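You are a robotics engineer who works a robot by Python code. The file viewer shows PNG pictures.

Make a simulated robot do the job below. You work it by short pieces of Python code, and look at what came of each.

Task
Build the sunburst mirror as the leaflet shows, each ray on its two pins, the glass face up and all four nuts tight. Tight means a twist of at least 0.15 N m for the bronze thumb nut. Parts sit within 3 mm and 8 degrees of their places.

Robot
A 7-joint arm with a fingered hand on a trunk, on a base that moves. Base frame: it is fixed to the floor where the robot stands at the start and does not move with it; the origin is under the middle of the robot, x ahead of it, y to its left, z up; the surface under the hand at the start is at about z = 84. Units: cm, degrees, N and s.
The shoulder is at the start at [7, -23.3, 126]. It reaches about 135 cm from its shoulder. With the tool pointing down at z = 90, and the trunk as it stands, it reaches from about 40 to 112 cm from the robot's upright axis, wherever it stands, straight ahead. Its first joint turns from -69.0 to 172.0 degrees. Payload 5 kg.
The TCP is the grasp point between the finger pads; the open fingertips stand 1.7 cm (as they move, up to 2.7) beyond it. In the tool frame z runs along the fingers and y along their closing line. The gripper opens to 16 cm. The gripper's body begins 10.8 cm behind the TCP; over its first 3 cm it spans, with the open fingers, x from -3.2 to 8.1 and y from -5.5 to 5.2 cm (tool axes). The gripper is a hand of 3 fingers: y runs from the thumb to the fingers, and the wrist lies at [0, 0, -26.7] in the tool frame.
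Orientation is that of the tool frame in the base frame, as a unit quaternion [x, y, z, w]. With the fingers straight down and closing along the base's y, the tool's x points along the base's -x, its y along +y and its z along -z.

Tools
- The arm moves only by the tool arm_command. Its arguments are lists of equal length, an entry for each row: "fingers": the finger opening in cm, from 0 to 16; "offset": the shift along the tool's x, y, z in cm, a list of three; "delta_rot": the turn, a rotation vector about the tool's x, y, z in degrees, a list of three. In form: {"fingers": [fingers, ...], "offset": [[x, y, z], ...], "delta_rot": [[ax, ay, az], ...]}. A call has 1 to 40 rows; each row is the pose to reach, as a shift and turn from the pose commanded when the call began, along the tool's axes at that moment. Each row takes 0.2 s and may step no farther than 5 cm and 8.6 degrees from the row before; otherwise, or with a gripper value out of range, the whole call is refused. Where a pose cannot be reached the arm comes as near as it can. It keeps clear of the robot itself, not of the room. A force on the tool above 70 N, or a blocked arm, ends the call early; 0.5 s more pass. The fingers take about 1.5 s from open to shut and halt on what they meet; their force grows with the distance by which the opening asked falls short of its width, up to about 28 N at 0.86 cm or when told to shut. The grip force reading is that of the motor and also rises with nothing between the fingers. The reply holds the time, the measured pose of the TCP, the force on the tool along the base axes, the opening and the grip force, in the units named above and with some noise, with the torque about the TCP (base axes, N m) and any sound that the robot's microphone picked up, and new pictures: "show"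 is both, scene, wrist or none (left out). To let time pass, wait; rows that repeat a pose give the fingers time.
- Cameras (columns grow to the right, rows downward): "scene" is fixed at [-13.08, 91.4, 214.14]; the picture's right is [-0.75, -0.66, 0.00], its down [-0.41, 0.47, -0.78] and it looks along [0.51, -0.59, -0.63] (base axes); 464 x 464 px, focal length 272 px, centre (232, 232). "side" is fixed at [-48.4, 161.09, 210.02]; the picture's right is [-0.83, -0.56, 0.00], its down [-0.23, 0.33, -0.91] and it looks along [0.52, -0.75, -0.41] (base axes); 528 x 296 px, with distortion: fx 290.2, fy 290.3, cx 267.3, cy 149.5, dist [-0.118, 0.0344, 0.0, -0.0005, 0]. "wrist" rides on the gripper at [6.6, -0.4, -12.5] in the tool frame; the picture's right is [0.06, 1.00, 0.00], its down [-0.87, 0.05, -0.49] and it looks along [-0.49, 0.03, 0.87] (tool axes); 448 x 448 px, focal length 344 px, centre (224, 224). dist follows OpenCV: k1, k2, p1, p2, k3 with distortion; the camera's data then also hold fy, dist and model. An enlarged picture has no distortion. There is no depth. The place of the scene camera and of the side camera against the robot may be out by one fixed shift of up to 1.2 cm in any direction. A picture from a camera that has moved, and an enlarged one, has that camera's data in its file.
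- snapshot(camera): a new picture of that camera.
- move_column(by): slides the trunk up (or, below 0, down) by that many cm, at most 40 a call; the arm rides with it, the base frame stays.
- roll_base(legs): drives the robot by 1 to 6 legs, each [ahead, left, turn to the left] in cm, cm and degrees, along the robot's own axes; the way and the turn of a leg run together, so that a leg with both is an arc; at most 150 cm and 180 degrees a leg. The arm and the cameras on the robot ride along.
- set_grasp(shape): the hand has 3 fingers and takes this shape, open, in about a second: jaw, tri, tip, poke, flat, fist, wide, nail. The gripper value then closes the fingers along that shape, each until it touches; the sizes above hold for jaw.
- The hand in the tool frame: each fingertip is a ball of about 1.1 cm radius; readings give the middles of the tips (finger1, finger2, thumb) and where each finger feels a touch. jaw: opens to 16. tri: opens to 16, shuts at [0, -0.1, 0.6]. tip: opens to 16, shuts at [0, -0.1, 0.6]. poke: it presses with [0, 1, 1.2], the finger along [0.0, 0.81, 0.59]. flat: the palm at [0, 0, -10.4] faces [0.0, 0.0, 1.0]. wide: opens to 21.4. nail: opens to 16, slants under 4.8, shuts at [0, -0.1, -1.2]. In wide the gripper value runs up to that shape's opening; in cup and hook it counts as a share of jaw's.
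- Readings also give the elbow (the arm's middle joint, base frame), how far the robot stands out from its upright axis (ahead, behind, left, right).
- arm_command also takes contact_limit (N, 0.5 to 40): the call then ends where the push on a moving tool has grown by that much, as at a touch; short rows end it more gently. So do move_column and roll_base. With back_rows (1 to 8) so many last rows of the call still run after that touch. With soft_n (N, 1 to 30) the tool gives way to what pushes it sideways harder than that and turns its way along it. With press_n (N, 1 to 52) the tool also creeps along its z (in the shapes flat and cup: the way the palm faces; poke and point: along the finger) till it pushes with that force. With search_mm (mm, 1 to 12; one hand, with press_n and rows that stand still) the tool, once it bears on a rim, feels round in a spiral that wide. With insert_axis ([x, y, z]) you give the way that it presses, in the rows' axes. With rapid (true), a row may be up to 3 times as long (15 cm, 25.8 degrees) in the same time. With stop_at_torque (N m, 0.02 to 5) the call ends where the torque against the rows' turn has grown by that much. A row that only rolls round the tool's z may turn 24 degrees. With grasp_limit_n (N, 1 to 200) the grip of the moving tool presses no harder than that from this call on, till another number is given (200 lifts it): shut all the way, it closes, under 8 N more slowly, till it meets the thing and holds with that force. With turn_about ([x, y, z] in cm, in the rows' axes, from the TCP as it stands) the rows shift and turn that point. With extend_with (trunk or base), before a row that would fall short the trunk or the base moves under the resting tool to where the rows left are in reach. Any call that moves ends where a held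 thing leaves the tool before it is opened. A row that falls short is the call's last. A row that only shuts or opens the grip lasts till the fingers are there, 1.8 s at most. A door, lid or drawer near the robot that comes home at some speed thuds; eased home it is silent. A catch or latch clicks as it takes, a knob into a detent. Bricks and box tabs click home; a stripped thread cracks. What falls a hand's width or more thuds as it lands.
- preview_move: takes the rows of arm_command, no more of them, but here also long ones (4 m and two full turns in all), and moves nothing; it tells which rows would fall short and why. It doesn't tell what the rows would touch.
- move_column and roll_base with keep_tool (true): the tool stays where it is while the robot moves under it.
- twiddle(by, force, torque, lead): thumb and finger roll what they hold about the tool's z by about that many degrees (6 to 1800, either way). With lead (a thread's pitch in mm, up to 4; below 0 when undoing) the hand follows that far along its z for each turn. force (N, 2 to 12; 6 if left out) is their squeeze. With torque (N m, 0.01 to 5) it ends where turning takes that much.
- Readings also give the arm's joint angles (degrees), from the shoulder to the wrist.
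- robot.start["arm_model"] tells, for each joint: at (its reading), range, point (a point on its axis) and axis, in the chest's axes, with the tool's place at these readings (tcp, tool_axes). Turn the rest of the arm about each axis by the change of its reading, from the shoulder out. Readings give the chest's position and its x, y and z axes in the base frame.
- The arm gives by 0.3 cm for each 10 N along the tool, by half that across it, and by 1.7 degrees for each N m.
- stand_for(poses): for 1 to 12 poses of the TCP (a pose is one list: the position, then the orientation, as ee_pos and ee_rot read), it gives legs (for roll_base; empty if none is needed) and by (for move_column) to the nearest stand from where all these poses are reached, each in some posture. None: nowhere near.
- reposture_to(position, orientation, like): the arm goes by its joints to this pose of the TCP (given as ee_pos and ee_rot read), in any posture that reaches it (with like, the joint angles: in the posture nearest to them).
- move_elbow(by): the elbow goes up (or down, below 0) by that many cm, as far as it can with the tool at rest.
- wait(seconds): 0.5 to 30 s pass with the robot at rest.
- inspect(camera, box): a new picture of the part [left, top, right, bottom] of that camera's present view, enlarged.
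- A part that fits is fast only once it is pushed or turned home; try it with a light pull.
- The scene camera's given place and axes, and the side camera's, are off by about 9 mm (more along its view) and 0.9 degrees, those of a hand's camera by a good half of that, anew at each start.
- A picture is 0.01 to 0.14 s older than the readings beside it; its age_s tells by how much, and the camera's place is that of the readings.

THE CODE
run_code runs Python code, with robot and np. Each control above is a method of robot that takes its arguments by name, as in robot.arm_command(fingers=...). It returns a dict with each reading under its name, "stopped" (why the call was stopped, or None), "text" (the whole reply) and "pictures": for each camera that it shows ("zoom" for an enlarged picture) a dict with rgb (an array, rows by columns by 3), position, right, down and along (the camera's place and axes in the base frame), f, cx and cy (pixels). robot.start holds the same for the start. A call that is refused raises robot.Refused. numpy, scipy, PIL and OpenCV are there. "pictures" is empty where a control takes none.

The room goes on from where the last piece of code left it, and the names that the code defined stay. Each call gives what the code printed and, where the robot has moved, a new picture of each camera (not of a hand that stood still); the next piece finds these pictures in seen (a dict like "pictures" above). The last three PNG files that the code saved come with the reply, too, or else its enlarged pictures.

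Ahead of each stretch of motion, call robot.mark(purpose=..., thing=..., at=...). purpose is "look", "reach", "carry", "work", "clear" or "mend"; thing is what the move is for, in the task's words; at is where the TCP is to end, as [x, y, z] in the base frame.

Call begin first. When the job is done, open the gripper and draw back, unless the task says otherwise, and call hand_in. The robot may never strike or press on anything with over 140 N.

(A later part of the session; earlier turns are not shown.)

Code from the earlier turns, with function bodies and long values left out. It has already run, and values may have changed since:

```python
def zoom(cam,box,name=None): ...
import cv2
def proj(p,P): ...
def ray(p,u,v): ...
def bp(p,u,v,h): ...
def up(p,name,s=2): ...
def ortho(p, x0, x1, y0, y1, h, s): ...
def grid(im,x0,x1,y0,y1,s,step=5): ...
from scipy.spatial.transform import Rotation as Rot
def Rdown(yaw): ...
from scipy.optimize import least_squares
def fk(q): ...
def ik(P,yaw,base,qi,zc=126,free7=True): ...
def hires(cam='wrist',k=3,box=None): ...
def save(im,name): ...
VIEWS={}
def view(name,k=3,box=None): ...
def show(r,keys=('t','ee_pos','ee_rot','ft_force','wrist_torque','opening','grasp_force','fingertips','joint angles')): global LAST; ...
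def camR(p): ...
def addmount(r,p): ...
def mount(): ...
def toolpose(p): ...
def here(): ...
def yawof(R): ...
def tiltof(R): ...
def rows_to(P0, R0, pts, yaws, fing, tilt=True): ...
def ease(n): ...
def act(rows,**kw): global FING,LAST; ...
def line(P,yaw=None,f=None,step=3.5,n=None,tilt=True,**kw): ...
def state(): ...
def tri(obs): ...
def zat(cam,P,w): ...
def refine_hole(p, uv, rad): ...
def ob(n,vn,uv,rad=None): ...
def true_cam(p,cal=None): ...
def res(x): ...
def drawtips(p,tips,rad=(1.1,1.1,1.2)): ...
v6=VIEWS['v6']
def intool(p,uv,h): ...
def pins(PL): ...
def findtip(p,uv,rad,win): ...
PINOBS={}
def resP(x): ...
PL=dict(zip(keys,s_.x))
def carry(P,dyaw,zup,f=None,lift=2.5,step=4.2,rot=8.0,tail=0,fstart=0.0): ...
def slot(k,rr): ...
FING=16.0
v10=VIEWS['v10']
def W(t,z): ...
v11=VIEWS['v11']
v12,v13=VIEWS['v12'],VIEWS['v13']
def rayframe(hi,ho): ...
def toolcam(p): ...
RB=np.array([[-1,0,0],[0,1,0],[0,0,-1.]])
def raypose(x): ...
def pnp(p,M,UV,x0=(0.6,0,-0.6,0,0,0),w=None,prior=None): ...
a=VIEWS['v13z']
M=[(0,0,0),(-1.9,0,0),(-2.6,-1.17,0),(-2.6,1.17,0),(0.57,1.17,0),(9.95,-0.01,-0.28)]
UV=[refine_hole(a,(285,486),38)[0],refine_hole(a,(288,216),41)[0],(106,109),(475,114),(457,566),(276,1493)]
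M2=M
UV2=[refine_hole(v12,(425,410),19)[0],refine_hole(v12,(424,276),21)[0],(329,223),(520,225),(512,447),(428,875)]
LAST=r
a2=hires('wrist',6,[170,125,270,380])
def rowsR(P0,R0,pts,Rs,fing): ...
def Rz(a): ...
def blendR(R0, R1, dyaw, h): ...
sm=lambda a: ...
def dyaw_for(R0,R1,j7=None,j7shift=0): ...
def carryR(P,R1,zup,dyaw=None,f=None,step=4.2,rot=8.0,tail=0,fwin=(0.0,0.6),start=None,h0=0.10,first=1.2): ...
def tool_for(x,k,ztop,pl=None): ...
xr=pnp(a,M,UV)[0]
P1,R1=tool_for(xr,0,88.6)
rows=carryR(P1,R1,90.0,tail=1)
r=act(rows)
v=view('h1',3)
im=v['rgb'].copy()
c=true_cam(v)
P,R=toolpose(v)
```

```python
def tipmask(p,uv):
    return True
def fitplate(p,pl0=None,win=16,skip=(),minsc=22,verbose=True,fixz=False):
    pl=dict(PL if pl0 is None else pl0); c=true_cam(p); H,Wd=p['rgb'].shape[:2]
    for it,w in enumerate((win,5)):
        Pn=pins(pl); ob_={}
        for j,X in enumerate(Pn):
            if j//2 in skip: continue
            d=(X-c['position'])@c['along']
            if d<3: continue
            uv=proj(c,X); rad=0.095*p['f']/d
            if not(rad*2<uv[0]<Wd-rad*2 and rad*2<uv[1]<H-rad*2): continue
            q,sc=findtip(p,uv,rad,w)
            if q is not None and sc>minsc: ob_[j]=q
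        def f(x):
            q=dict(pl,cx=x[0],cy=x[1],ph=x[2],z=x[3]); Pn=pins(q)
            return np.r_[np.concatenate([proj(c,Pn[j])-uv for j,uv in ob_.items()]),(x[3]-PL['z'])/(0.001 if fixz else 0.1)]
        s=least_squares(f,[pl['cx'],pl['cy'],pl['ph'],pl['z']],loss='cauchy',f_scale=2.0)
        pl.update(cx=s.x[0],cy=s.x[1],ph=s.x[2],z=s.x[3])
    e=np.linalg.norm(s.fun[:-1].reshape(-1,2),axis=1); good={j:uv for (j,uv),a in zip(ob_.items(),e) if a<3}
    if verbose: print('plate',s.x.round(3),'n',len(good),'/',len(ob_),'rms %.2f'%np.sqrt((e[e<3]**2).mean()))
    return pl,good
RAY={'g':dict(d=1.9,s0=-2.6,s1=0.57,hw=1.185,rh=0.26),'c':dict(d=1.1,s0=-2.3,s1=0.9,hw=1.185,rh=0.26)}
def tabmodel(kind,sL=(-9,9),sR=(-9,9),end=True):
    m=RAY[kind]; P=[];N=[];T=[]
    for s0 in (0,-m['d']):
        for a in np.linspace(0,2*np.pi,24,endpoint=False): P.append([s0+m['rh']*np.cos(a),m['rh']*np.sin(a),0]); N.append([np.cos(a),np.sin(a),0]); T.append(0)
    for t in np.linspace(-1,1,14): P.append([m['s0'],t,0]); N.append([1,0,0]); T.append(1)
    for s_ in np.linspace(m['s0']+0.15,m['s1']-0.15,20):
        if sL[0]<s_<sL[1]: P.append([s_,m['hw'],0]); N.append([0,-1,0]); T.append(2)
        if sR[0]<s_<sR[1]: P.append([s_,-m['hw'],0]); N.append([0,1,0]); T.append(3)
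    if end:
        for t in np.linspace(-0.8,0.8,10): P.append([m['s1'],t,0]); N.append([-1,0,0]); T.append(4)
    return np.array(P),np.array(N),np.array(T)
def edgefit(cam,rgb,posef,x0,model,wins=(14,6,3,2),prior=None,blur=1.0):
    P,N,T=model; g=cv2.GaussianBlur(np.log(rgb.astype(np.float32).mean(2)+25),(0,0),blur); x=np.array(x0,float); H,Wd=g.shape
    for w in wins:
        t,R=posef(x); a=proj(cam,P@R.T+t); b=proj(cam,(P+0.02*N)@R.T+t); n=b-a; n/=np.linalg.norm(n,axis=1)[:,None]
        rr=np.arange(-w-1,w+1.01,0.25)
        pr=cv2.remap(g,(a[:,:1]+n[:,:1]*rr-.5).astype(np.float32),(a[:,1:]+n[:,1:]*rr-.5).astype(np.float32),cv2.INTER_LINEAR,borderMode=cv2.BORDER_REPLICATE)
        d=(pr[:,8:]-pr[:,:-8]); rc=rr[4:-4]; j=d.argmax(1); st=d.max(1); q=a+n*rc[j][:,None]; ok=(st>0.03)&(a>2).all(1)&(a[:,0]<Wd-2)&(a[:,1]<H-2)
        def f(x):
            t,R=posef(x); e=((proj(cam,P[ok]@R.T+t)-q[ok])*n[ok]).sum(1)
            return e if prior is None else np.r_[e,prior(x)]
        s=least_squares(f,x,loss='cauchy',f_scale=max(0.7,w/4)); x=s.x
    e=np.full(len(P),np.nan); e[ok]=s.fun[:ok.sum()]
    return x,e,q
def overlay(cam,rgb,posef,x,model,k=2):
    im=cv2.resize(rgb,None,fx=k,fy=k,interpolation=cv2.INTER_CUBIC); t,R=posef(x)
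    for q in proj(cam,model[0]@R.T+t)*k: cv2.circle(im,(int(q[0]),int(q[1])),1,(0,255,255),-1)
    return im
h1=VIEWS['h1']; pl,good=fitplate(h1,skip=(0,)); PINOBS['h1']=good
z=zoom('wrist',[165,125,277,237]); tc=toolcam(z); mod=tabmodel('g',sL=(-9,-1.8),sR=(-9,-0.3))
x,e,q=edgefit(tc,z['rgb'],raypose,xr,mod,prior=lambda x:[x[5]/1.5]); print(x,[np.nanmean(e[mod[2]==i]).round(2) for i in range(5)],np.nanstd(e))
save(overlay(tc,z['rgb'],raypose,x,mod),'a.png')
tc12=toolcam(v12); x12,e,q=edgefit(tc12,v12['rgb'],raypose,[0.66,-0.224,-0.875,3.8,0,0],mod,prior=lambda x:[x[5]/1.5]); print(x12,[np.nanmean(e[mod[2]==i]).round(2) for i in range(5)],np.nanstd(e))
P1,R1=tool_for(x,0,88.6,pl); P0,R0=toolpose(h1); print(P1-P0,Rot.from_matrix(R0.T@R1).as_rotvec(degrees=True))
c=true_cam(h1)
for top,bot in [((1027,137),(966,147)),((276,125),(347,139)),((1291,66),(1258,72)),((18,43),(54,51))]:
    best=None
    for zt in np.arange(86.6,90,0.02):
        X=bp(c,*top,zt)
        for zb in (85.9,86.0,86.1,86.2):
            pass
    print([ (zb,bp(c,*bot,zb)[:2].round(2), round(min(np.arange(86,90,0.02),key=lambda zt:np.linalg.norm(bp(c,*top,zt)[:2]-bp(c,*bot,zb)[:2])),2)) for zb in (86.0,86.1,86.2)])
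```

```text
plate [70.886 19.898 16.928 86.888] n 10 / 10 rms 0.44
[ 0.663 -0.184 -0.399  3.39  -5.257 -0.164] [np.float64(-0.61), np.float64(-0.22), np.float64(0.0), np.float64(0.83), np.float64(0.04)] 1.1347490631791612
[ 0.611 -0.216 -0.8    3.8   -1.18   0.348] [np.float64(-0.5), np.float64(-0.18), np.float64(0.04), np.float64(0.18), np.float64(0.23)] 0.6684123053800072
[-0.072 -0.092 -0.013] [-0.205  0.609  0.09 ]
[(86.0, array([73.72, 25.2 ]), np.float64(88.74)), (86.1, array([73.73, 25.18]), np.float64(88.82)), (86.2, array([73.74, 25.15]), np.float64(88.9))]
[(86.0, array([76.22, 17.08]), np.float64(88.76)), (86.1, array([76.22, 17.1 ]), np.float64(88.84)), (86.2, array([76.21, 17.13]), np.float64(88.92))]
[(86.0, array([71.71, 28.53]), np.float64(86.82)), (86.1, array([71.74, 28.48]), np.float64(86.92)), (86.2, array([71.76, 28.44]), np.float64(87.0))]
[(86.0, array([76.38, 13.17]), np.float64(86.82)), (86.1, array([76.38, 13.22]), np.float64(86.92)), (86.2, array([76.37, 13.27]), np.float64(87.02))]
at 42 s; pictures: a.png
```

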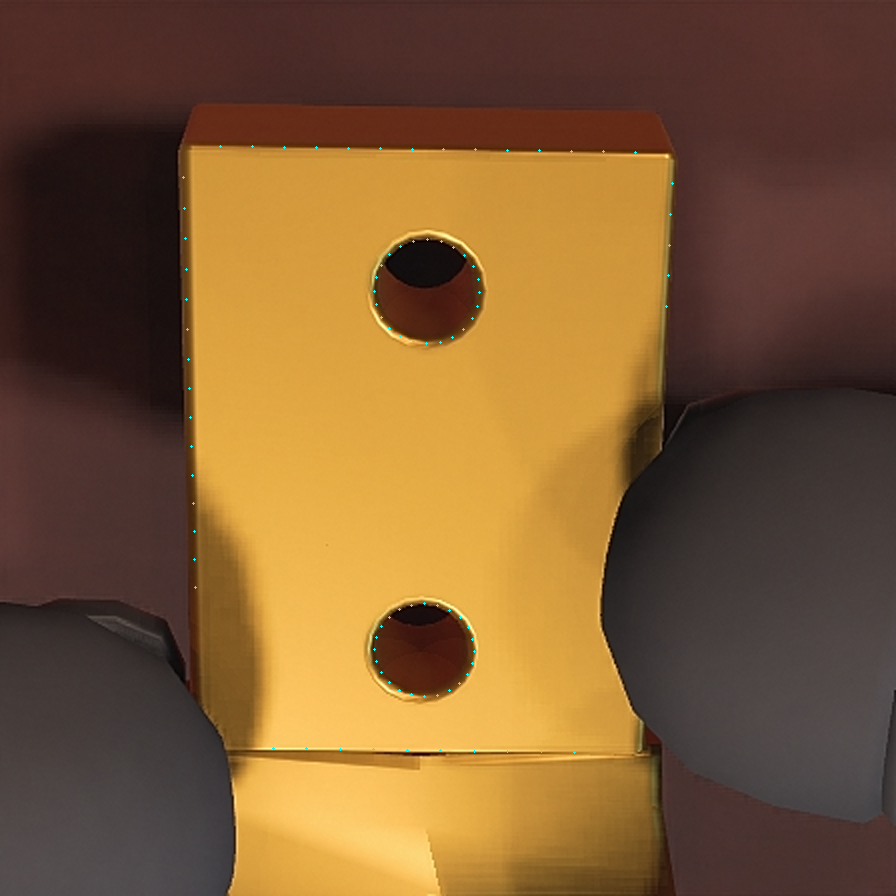

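```python
def calib_dims(kind,views):
    out=[]
    for p,x0,zt in views:
        P,R=toolpose(p); c=true_cam(p)
        def posef(x): return np.array([x[0],x[1],zt]),Rz(x[2])
        t,Rr=raypose(np.array(x0,float)); X=P+R@t; Rw=R@Rr
        mod=tabmodel(kind,sL=(-9,-1.8),sR=(-9,-0.3))
        x,e,q=edgefit(c,p['rgb'],posef,[X[0],X[1],np.degrees(np.arctan2(Rw[1,0],Rw[0,0]))],mod)
        S=np.array([(bp(c,*a,zt)-posef(x)[0])@Rz(x[2]) for a in q]); T=mod[2]
        h0=S[:24,:2];h1=S[24:48,:2]
        print('d %.3f rh %.3f s0 %.3f hw %.3f s1 %.3f'%(h0.mean(0)[0]-h1.mean(0)[0],np.median(np.linalg.norm(h1-h1.mean(0),axis=1)),np.median(S[T==1,0])-h0.mean(0)[0],(np.median(S[T==2,1])-np.median(S[T==3,1]))/2,np.median(S[T==4,0])-h0.mean(0)[0]))
calib_dims('g',[(v12,[0.66,-0.224,-0.875,3.8,0,0],85.72),(v11,[0.622,-0.072,-0.832,3.6,0,0],85.72),(v10,[0.295,0.051,1.166,0.5,0,0],85.72),(v6,[0.645,-0.09,1.149,1.2,0,0],85.72)])
RAY['g'].update(hw=1.175,rh=0.265,s0=-2.595)
def fitray(kind,x0,sL=(-9,-1.8),sR=(-9,-0.3),box=[165,125,277,237],name='b.png',wins=(14,6,3,2)):
    z=zoom('wrist',box); tc=toolcam(z); mod=tabmodel(kind,sL,sR,end=(kind=='g'))
    x,e,q=edgefit(tc,z['rgb'],raypose,x0,mod,prior=lambda x:[x[5]/1.0,(x[4]-x0[4])/3],wins=wins)
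    print('ray',x.round(3),'rms %.2f'%np.nanstd(e),'n',np.isfinite(e).sum())
    if name: save(overlay(tc,z['rgb'],raypose,x,mod),name)
    return x
xr=fitray('g',x)
def glide(P1,R1,n=3,f=None,lead=1.0,tail=0,**kw):
    # lateral part and turn are done within the first share `lead` of the rows
    P0,R0=here(); s=np.arange(1,n+1)/n; h=np.clip(s/lead,0,1); P1=np.array(P1,float); f=FING if f is None else f
    pts=[np.r_[(P0+(P1-P0)*b)[:2],P0[2]+(P1[2]-P0[2])*a] for a,b in zip(s,h)]
    Rs=blendR(R0,R1,(yawof(R1)-yawof(R0)+180)%360-180,h); F=list(FING+(f-FING)*s)
    return act(rowsR(P0,R0,pts+[pts[-1]]*tail,Rs+[Rs[-1]]*tail,F+[f]*tail),**kw)
P1,R1=tool_for(xr,0,pl['z']+1.0+0.2,pl); print(P1-here()[0])
r=glide(P1,R1,2); state()
v=view('h2',3,[0,0,448,200]); pl,good=fitplate(v,pl,skip=(0,)); PINOBS['h2']=good; xr=fitray('g',xr)
P1,R1=tool_for(xr,0,pl['z']+1.0,pl); P0,R0=toolpose(v); print(P1-P0,Rot.from_matrix(R0.T@R1).as_rotvec(degrees=True))
P,R=toolpose(v); up(zat('side',P+[0,0,-1],30),'c.png')
```

```text
d 1.905 rh 0.268 s0 -2.599 hw 1.174 s1 0.577
d 1.905 rh 0.265 s0 -2.600 hw 1.174 s1 0.576
d 1.906 rh 0.267 s0 -2.602 hw 1.172 s1 0.575
d 1.906 rh 0.264 s0 -2.602 hw 1.194 s1 0.577
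ray [ 0.657 -0.188 -0.388  2.959 -5.883 -0.758] rms 0.63 n 92
[-0.086 -0.082 -0.518]
t 42.6 stop None P [81.02 23.12 87.53] yaw 14.17 tilt [-5.92 -1.07] F [-0.5, -0.2, 0.9] T [0.0, 0.02, 0.0] open 1.8 gf 4.9 q [110.8, 33.1, -126.4, 97.5, -66.5, 18.9, 57.0]
   tips [[1.56, 1.72, -1.16], [-1.48, 1.95, -1.24], [0.08, -2.13, -1.25]] {'touch': [[1.06, 1.03, -0.32], [-1.15, 1.39, -0.24], [-0.28, -1.39, -0.22]]}
plate [70.729 19.882 16.867 86.882] n 9 / 9 rms 0.47
ray [ 0.67  -0.186 -0.389  2.903 -5.767 -1.313] rms 0.61 n 92
[ 0.001  0.053 -0.102] [-0.624 -0.194  0.082]
at 43 s; pictures: scene, wrist, side, b.png, c.png
```

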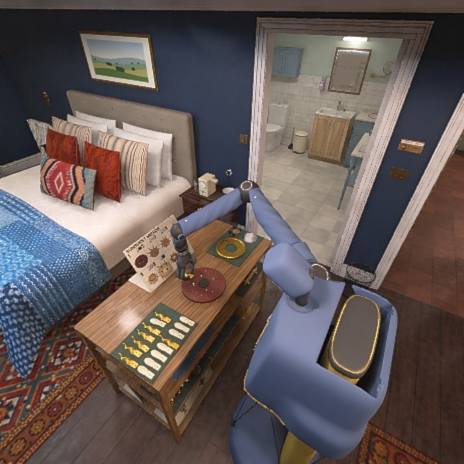

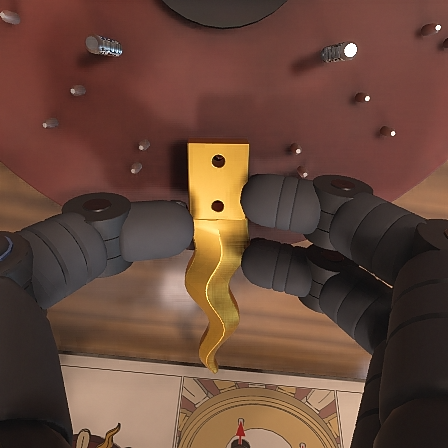

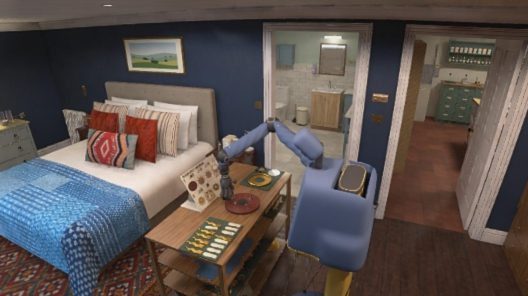

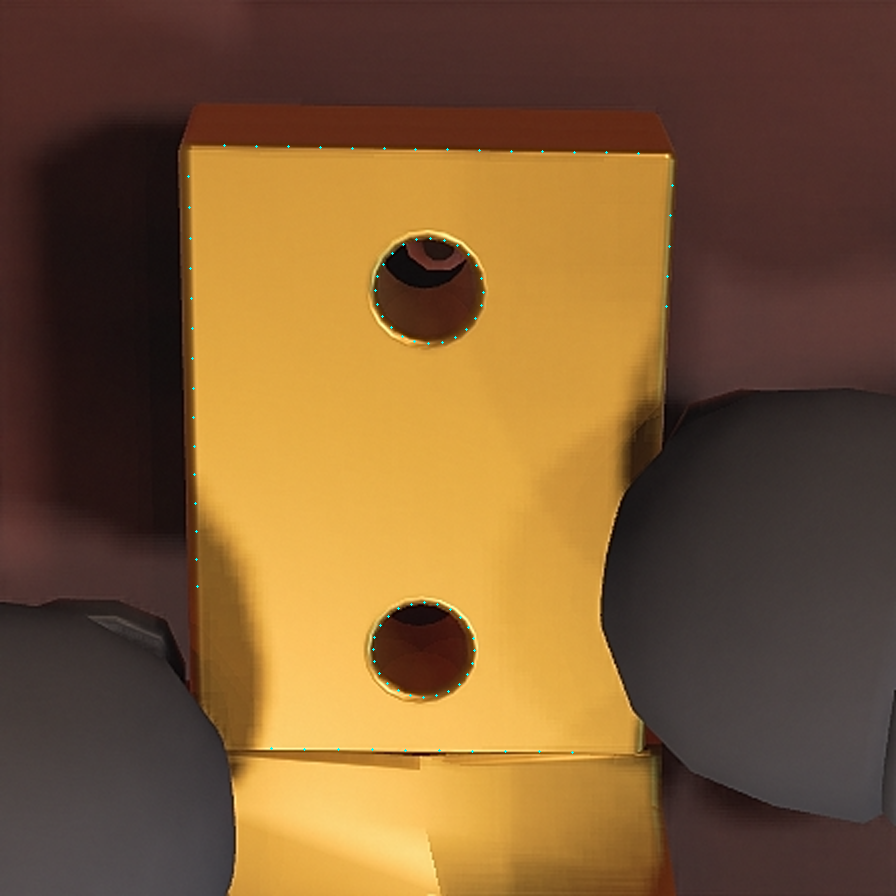

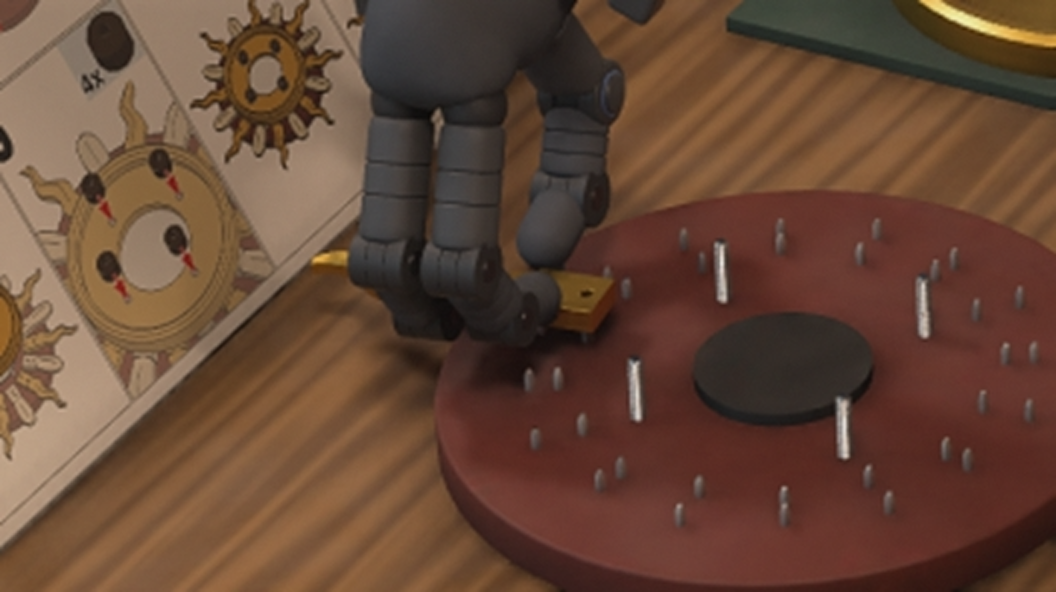

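```python
P1,R1=tool_for(xr,0,pl['z']+0.12,pl); P0,R0=here(); 
r=glide(P1,R1,5,lead=0.2,contact_limit=2.5); state()
v=view('h3',3); pl,good=fitplate(v,pl,skip=(0,)); xr2=fitray('g',xr); save(v,'a.png')
def report(v,pl,x,k):
    P,R=toolpose(v); t,Rr=raypose(x); X=P+R@t; Rw=R@Rr; a=pl['ph']+22.5*k; T=pins(pl)[2*k+1]
    d=Rz(a).T@(X-T); e=Rot.from_matrix(Rz(a).T@Rw).as_euler('ZYX',degrees=True)
    print('ray %d vs pin: ds %.3f dt %.3f top above pin tip %.3f | yaw %.1f pitch %.1f roll %.1f'%(k,*d,*e)); return d,e
report(v,pl,xr2,0)
P,R=toolpose(v); up(zat('side',P+[0,0,-1],30),'c.png')
```

```text
t 44.1 stop stopped in row 5: the force on the tool changed by as much as was asked; the commanded pose now lies on the row's line, as far along as the tool got P [81.09 23.29 87.  ] yaw 14.25 tilt [-5.76 -0.49] F [-0.1, -0.3, -1.2] T [-0.01, 0.02, 0.03] open 1.81 gf 5.2 q [110.2, 33.5, -126.1, 97.5, -66.0, 18.6, 56.8]
   tips [[1.56, 1.72, -1.16], [-1.48, 1.95, -1.24], [0.08, -2.13, -1.25]] {'touch': [[0.87, 1.01, -0.19], [-1.15, 1.37, -0.27], [-0.41, -1.51, -0.23]]}
plate [70.818 19.947 16.909 86.826] n 7 / 7 rms 0.47
ray [ 0.759 -0.202 -0.577  2.49  -2.994 -0.42 ] rms 0.84 n 92
ray 0 vs pin: ds -0.073 dt 0.030 top above pin tip 0.815 | yaw -0.2 pitch 2.7 roll 0.8
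at 44 s; pictures: scene, wrist, side, b.png, a.png, c.png
```

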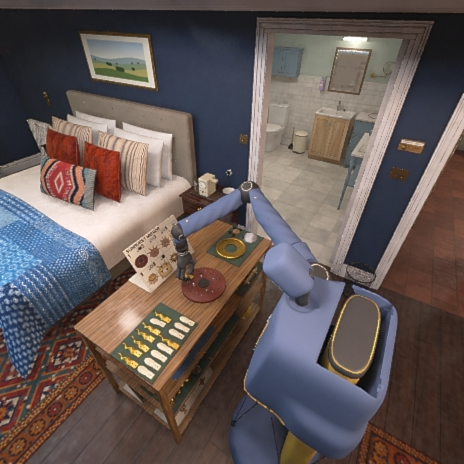

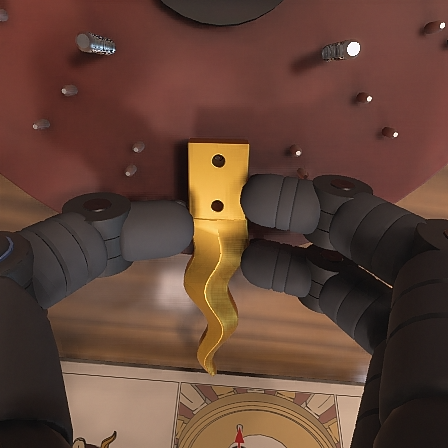

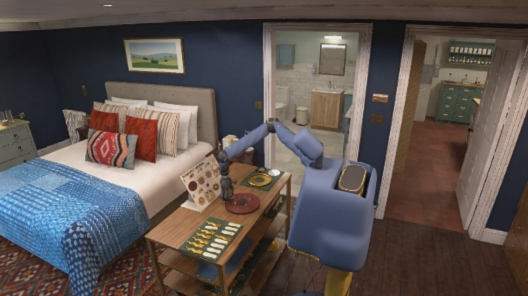

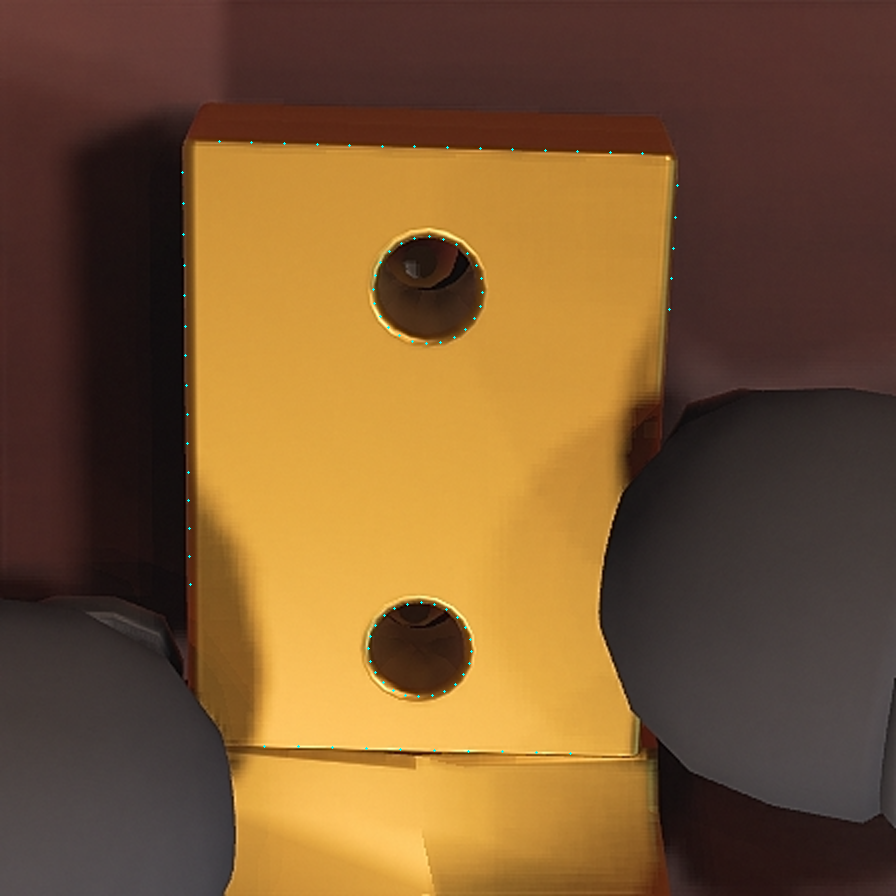

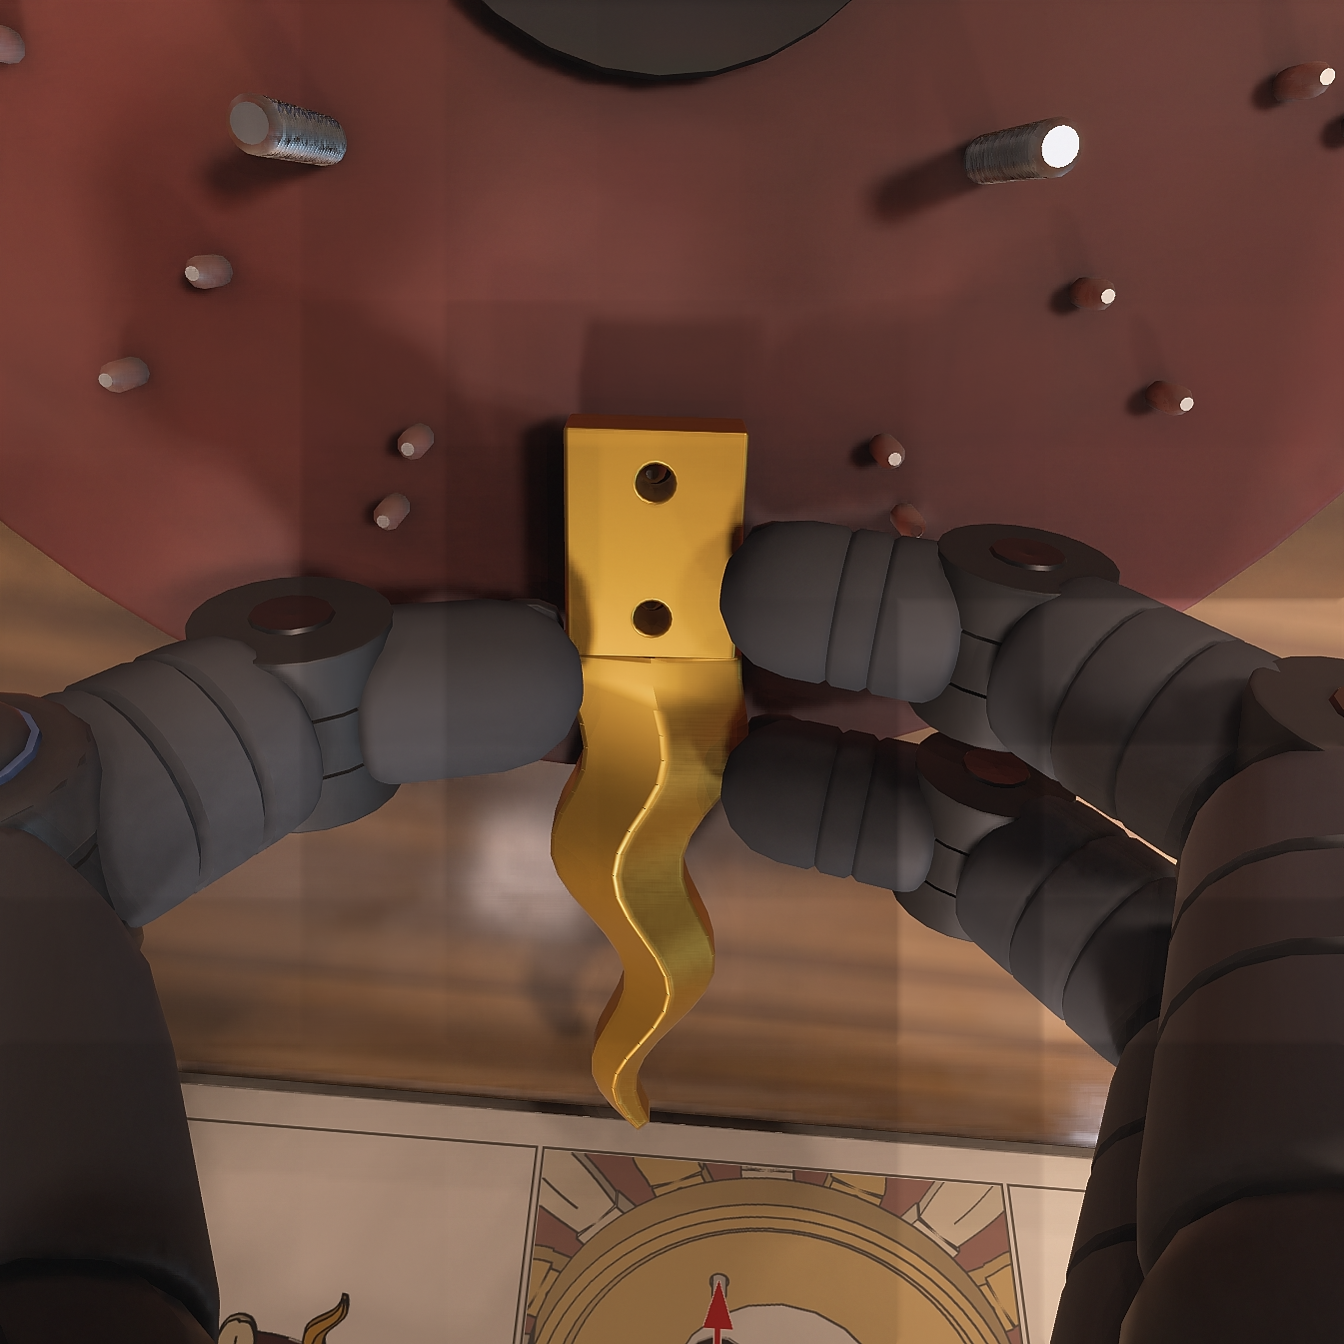

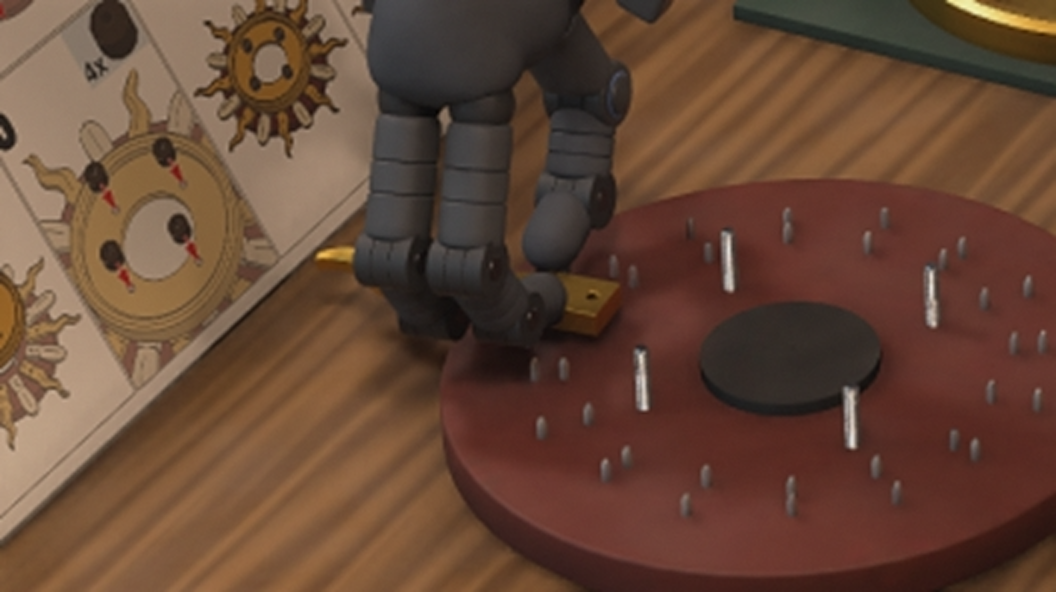

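```python
robot.mark(purpose='work',thing='gold ray',at=[81.1,23.3,86.5])
P0,R0=here(); z5=[[0,0,0]]*6
r=act(dict(fingers=[0]*6,offset=z5,delta_rot=z5),press_n=4,insert_axis=[float(a) for a in R0.T@np.array([0,0,-1.])]); state(); print(r['text'][-300:])
v=view('h4',3); pl,good=fitplate(v,pl,skip=(0,)); xr2=fitray('g',xr); save(v,'a.png')
report(v,pl,xr2,0)
P,R=toolpose(v); up(zat('side',P+[0,0,-1],30),'c.png')
```

```text
t 45.5 stop None P [81.09 23.2  86.39] yaw 14.32 tilt [-5.71 -0.41] F [-0.9, -0.6, 3.9] T [-0.03, 0.0, 0.0] open 1.79 gf 5.2 q [109.7, 33.6, -126.1, 97.3, -65.7, 18.1, 56.8]
   tips [[1.56, 1.72, -1.16], [-1.48, 1.95, -1.24], [0.08, -2.13, -1.25]] {'mean force': [0.85, 0.12, 0.46], 'touch': [[0.95, 0.95, -0.24], [-1.1, 1.36, -0.27], [-0.46, -1.36, -0.25]]}
allow a turn about the tool's z of: [120.0, -230.0]
trunk travel left (down, up): [-65.0, 29.0]
robot x, y, heading: [0.34, 32.71, 9.9]
stands out: [86.4, 28.0, 28.0, 62.4]
chest position: [0.8, 32.71, 126.02]
chest axes: [[0.9849, 0.1733, -0.0047], [-0.1733, 0.9849, 0.0037], [0.0052, -0.0029, 1.0]]
plate [70.842 19.888 16.947 86.818] n 7 / 7 rms 0.47
ray [ 0.744 -0.19  -0.655  2.08  -2.245 -1.016] rms 0.89 n 92
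ray 0 vs pin: ds -0.075 dt 0.012 top above pin tip 0.295 | yaw -0.6 pitch 3.4 roll 0.2
at 46 s; pictures: scene, wrist, side, b.png, a.png, c.png
```

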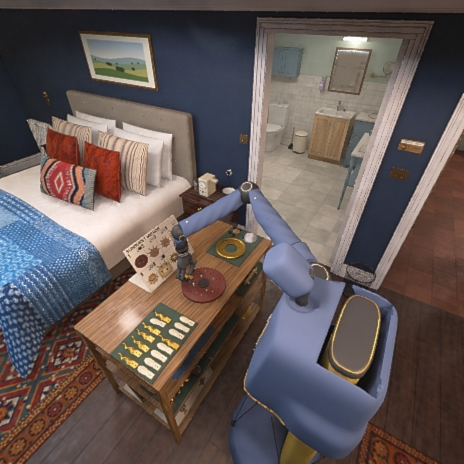

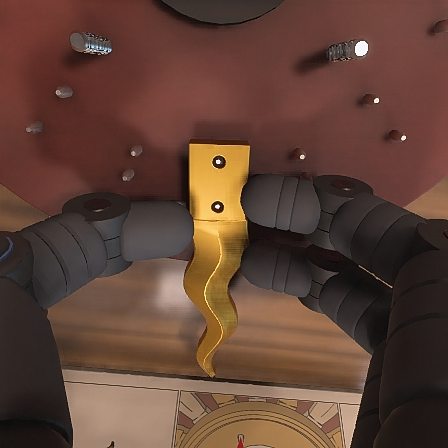

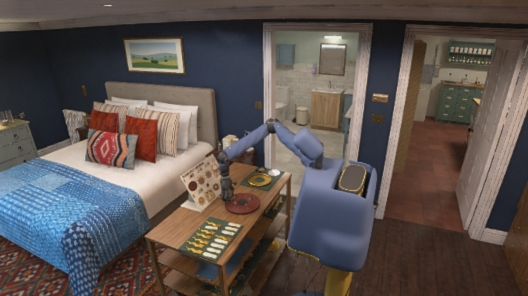

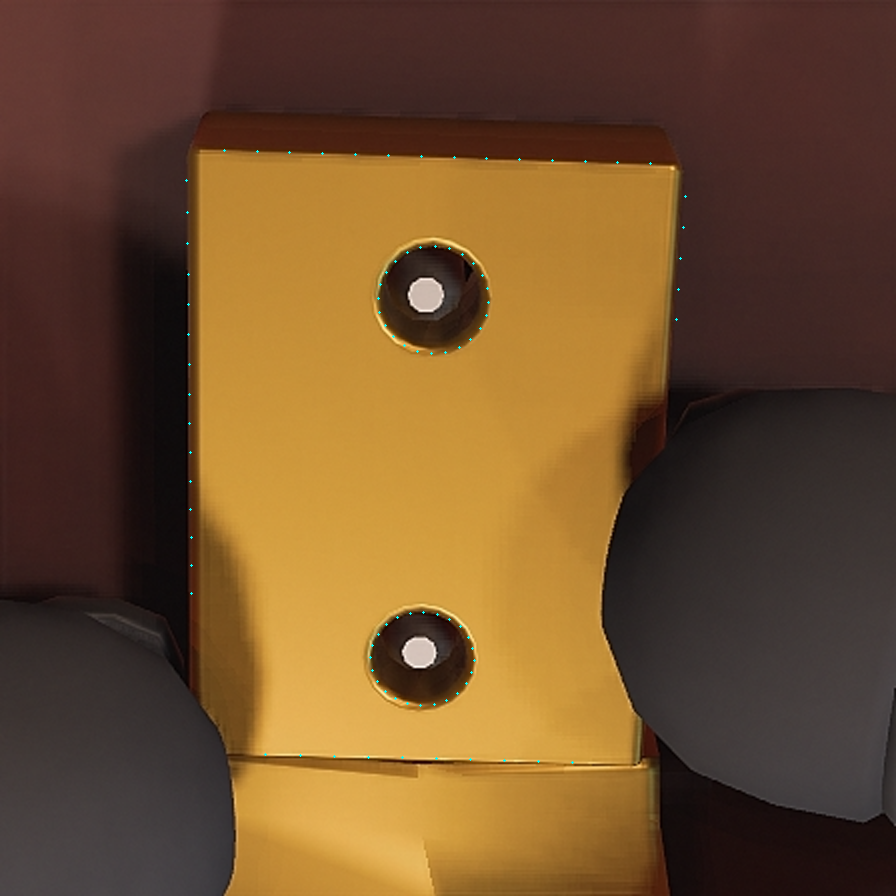

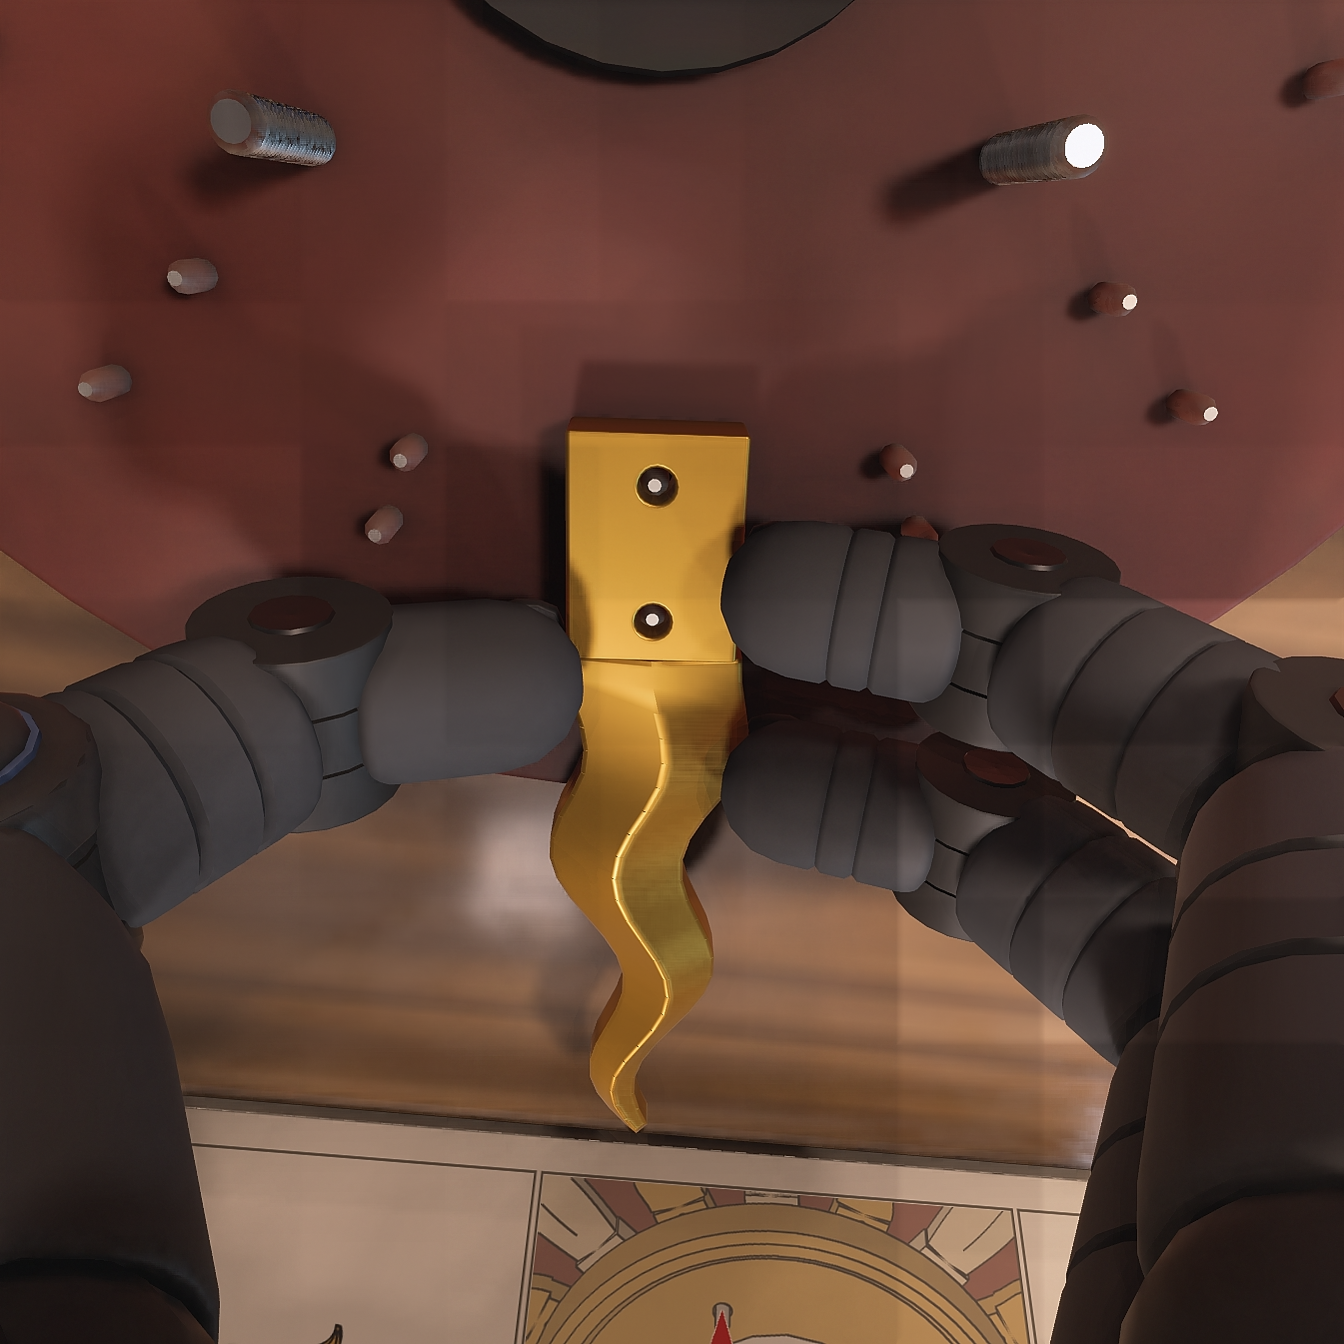

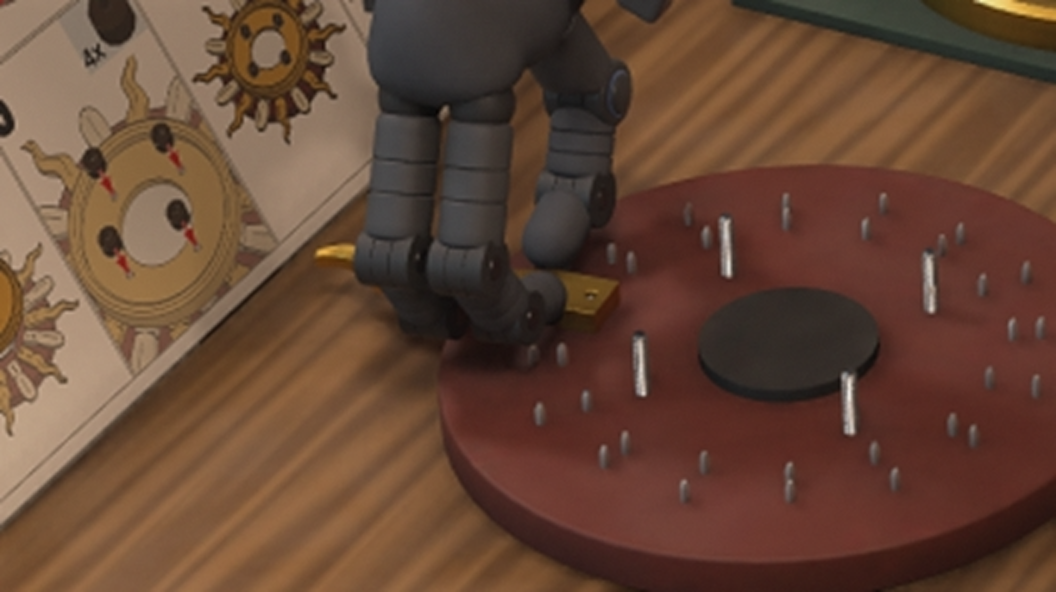

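```python
SM=hires('scene',6,[108,298,200,390])
guess={'G2':((767,436),(775,478)),'C1':((680,442),(688,466)),'G3':((576,472),(584,514)),'G4':((480,491),(488,533)),'G5':((376,538),(380,581)),'G6':((288,527),(296,569)),'G7':((195,599),(203,641)),
'C2':((915,688),(919,712)),'C3':((819,706),(824,730)),'C4':((723,724),(728,748)),'G8':((609,761),(616,803)),'C5':((532,762),(536,786)),'C6':((436,779),(440,804)),'C7':((340,798),(345,822)),'C8':((244,817),(249,841))}
OFF=np.array([-2.29,-0.06])
MAP={}
for n,(o,i) in guess.items():
    O=np.array([90-o[1]/22,85-o[0]/22])+OFF; I=np.array([90-i[1]/22,85-i[0]/22])+OFF
    MAP[n]=[O[0],O[1],np.degrees(np.arctan2(*(O-I)[::-1]))]
o=ortho(SM,46-OFF[0],82-OFF[0],38-OFF[1],82-OFF[1],85,30)
def outline(x,kind):
    m=RAY[kind]; R=Rz(x[2])[:2,:2]; return np.array([[m['s0'],-m['hw']],[m['s0'],m['hw']],[m['s1'],m['hw']],[m['s1'],-m['hw']]])@R.T+x[:2]
im=grid(o,46,82,38,82,30,2)
for n,x in MAP.items():
    q=outline(x,n[0].lower()); cv2.polylines(im,[np.round(np.c_[(82-q[:,1])*30,(82-q[:,0])*30]).astype(np.int32)],True,(255,0,0),1)
    cv2.putText(im,n,(int((82-x[1])*30)-10,int((82-x[0])*30)-40),0,0.6,(0,0,255),2); print(n,np.round(x,2))
save(im,'a.png')
```

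```text
G2 [67.89 50.08 10.78]
C1 [67.62 54.03 18.43]
G3 [66.26 58.76 10.78]
G4 [65.39 63.12 10.78]
G5 [63.26 67.85  5.31]
G6 [63.76 71.85 10.78]
G7 [60.48 76.08 10.78]
C2 [56.44 43.35  9.46]
C3 [55.62 47.71 11.77]
C4 [54.8  52.08 11.77]
G8 [53.12 57.26  9.46]
C5 [53.07 60.76  9.46]
C6 [52.3  65.12  9.09]
C7 [51.44 69.49 11.77]
C8 [50.57 73.85 11.77]
at 46 s; pictures: a.png
```

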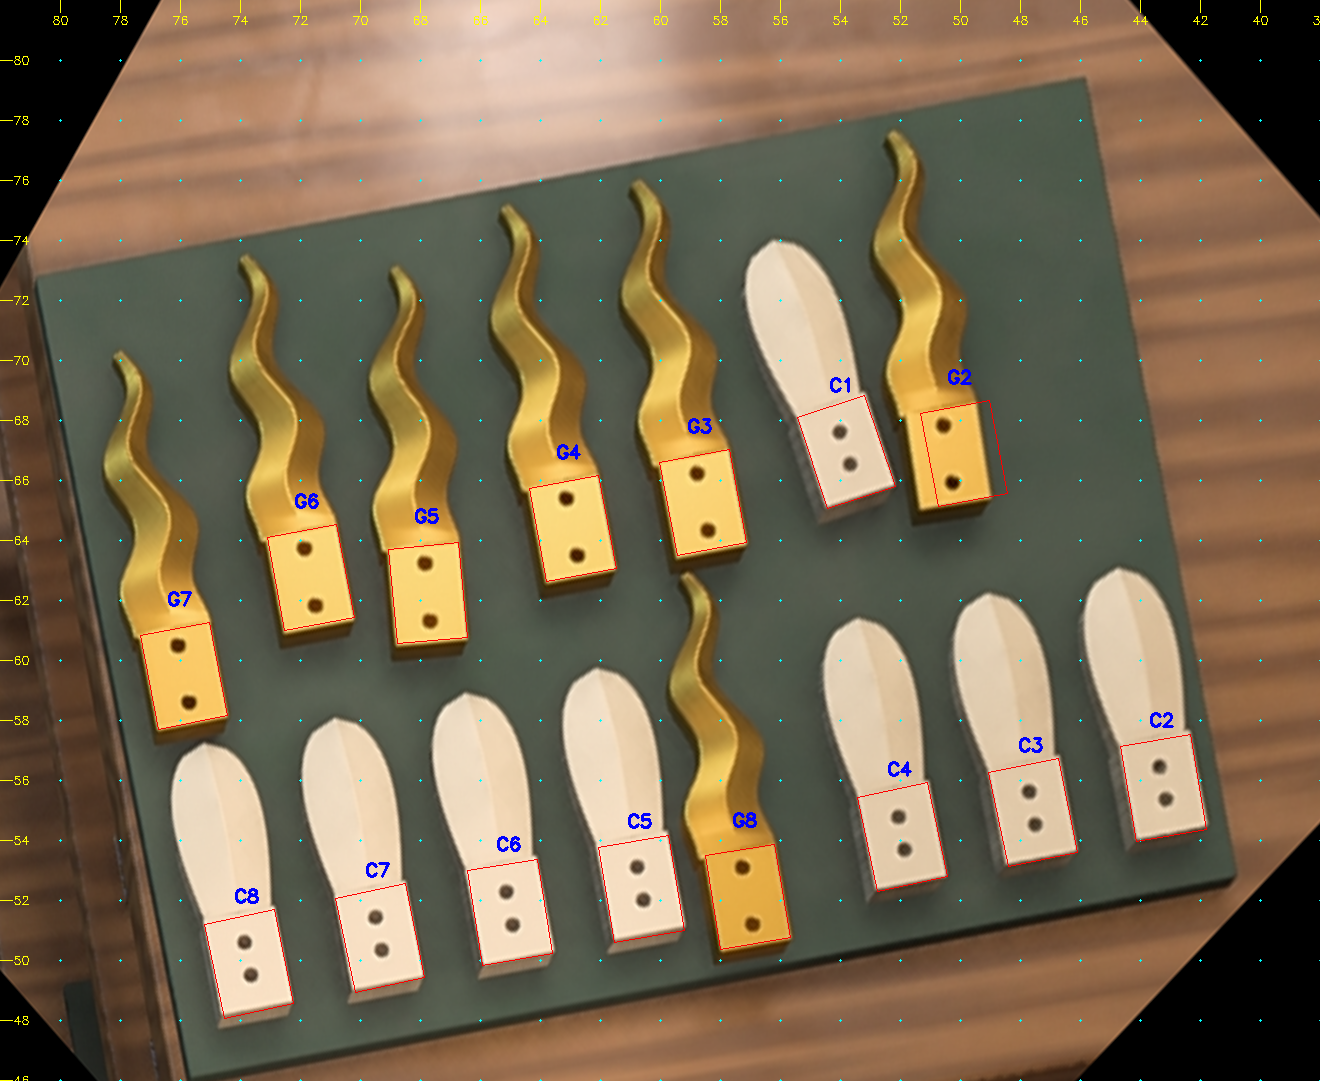

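```python
robot.mark(purpose='clear',thing='gold ray',at=[81.1,23.2,88])
def release(f=3.2,n=3):
    P0,R0=here(); up_=R0.T@np.array([0,0,1.])
    zs=[0.03,0.05,0.1,0.35][:n+1]
    return act(dict(fingers=[f]*len(zs),offset=[[float(a) for a in up_*z] for z in zs],delta_rot=[[0,0,0]]*len(zs)))
r=release(); state()
v=view('r1',3,[100,75,350,400]); save(v,'b.png')
MAP['G2']=[67.87,50.51,13.0]
def at_ray(x,s,t,z):
    p=np.array(x[:2])+Rz(x[2])[:2,:2]@[s,t]; return np.array([p[0],p[1],z])
P1=at_ray(MAP['G2'],-4.2,-0.8,86.8); R1=Rdown(13).as_matrix()
robot.mark(purpose='reach',thing='gold ray',at=[float(P1[0]),float(P1[1]),85.2])
r=act(carryR(P1,R1,90.3,f=4.0,tail=1,h0=0.13,first=1.8)); state()
v=view('g2a',3); save(drawtips(v,v['tips']),'a.png')
up(zat('scene',[71,20,86],70),'c.png')
```

```text
t 47.9 stop None P [81.01 23.29 86.67] yaw 14.25 tilt [-5.7  -0.39] F [0.3, -1.1, 1.0] T [-0.03, 0.04, 0.02] open 3.22 gf 0.0 q [109.8, 33.6, -126.0, 97.4, -65.9, 18.2, 56.8]
   tips [[1.53, 2.59, -1.18], [-1.49, 2.62, -1.12], [0.05, -2.82, -1.37]] {}
t 50.8 stop None P [64.15 48.73 86.7 ] yaw 13.00 tilt [-0.47  0.24] F [-0.6, 0.2, -0.4] T [0.01, 0.0, 0.01] open 3.83 gf 0.1 q [106.5, 15.0, -115.2, 110.4, -65.0, 8.0, 90.6]
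   tips [[1.49, 2.99, -1.24], [-1.54, 2.99, -1.25], [-0.02, -3.23, -1.34]] {}
at 51 s; pictures: scene, wrist, side, b.png, a.png, c.png
```

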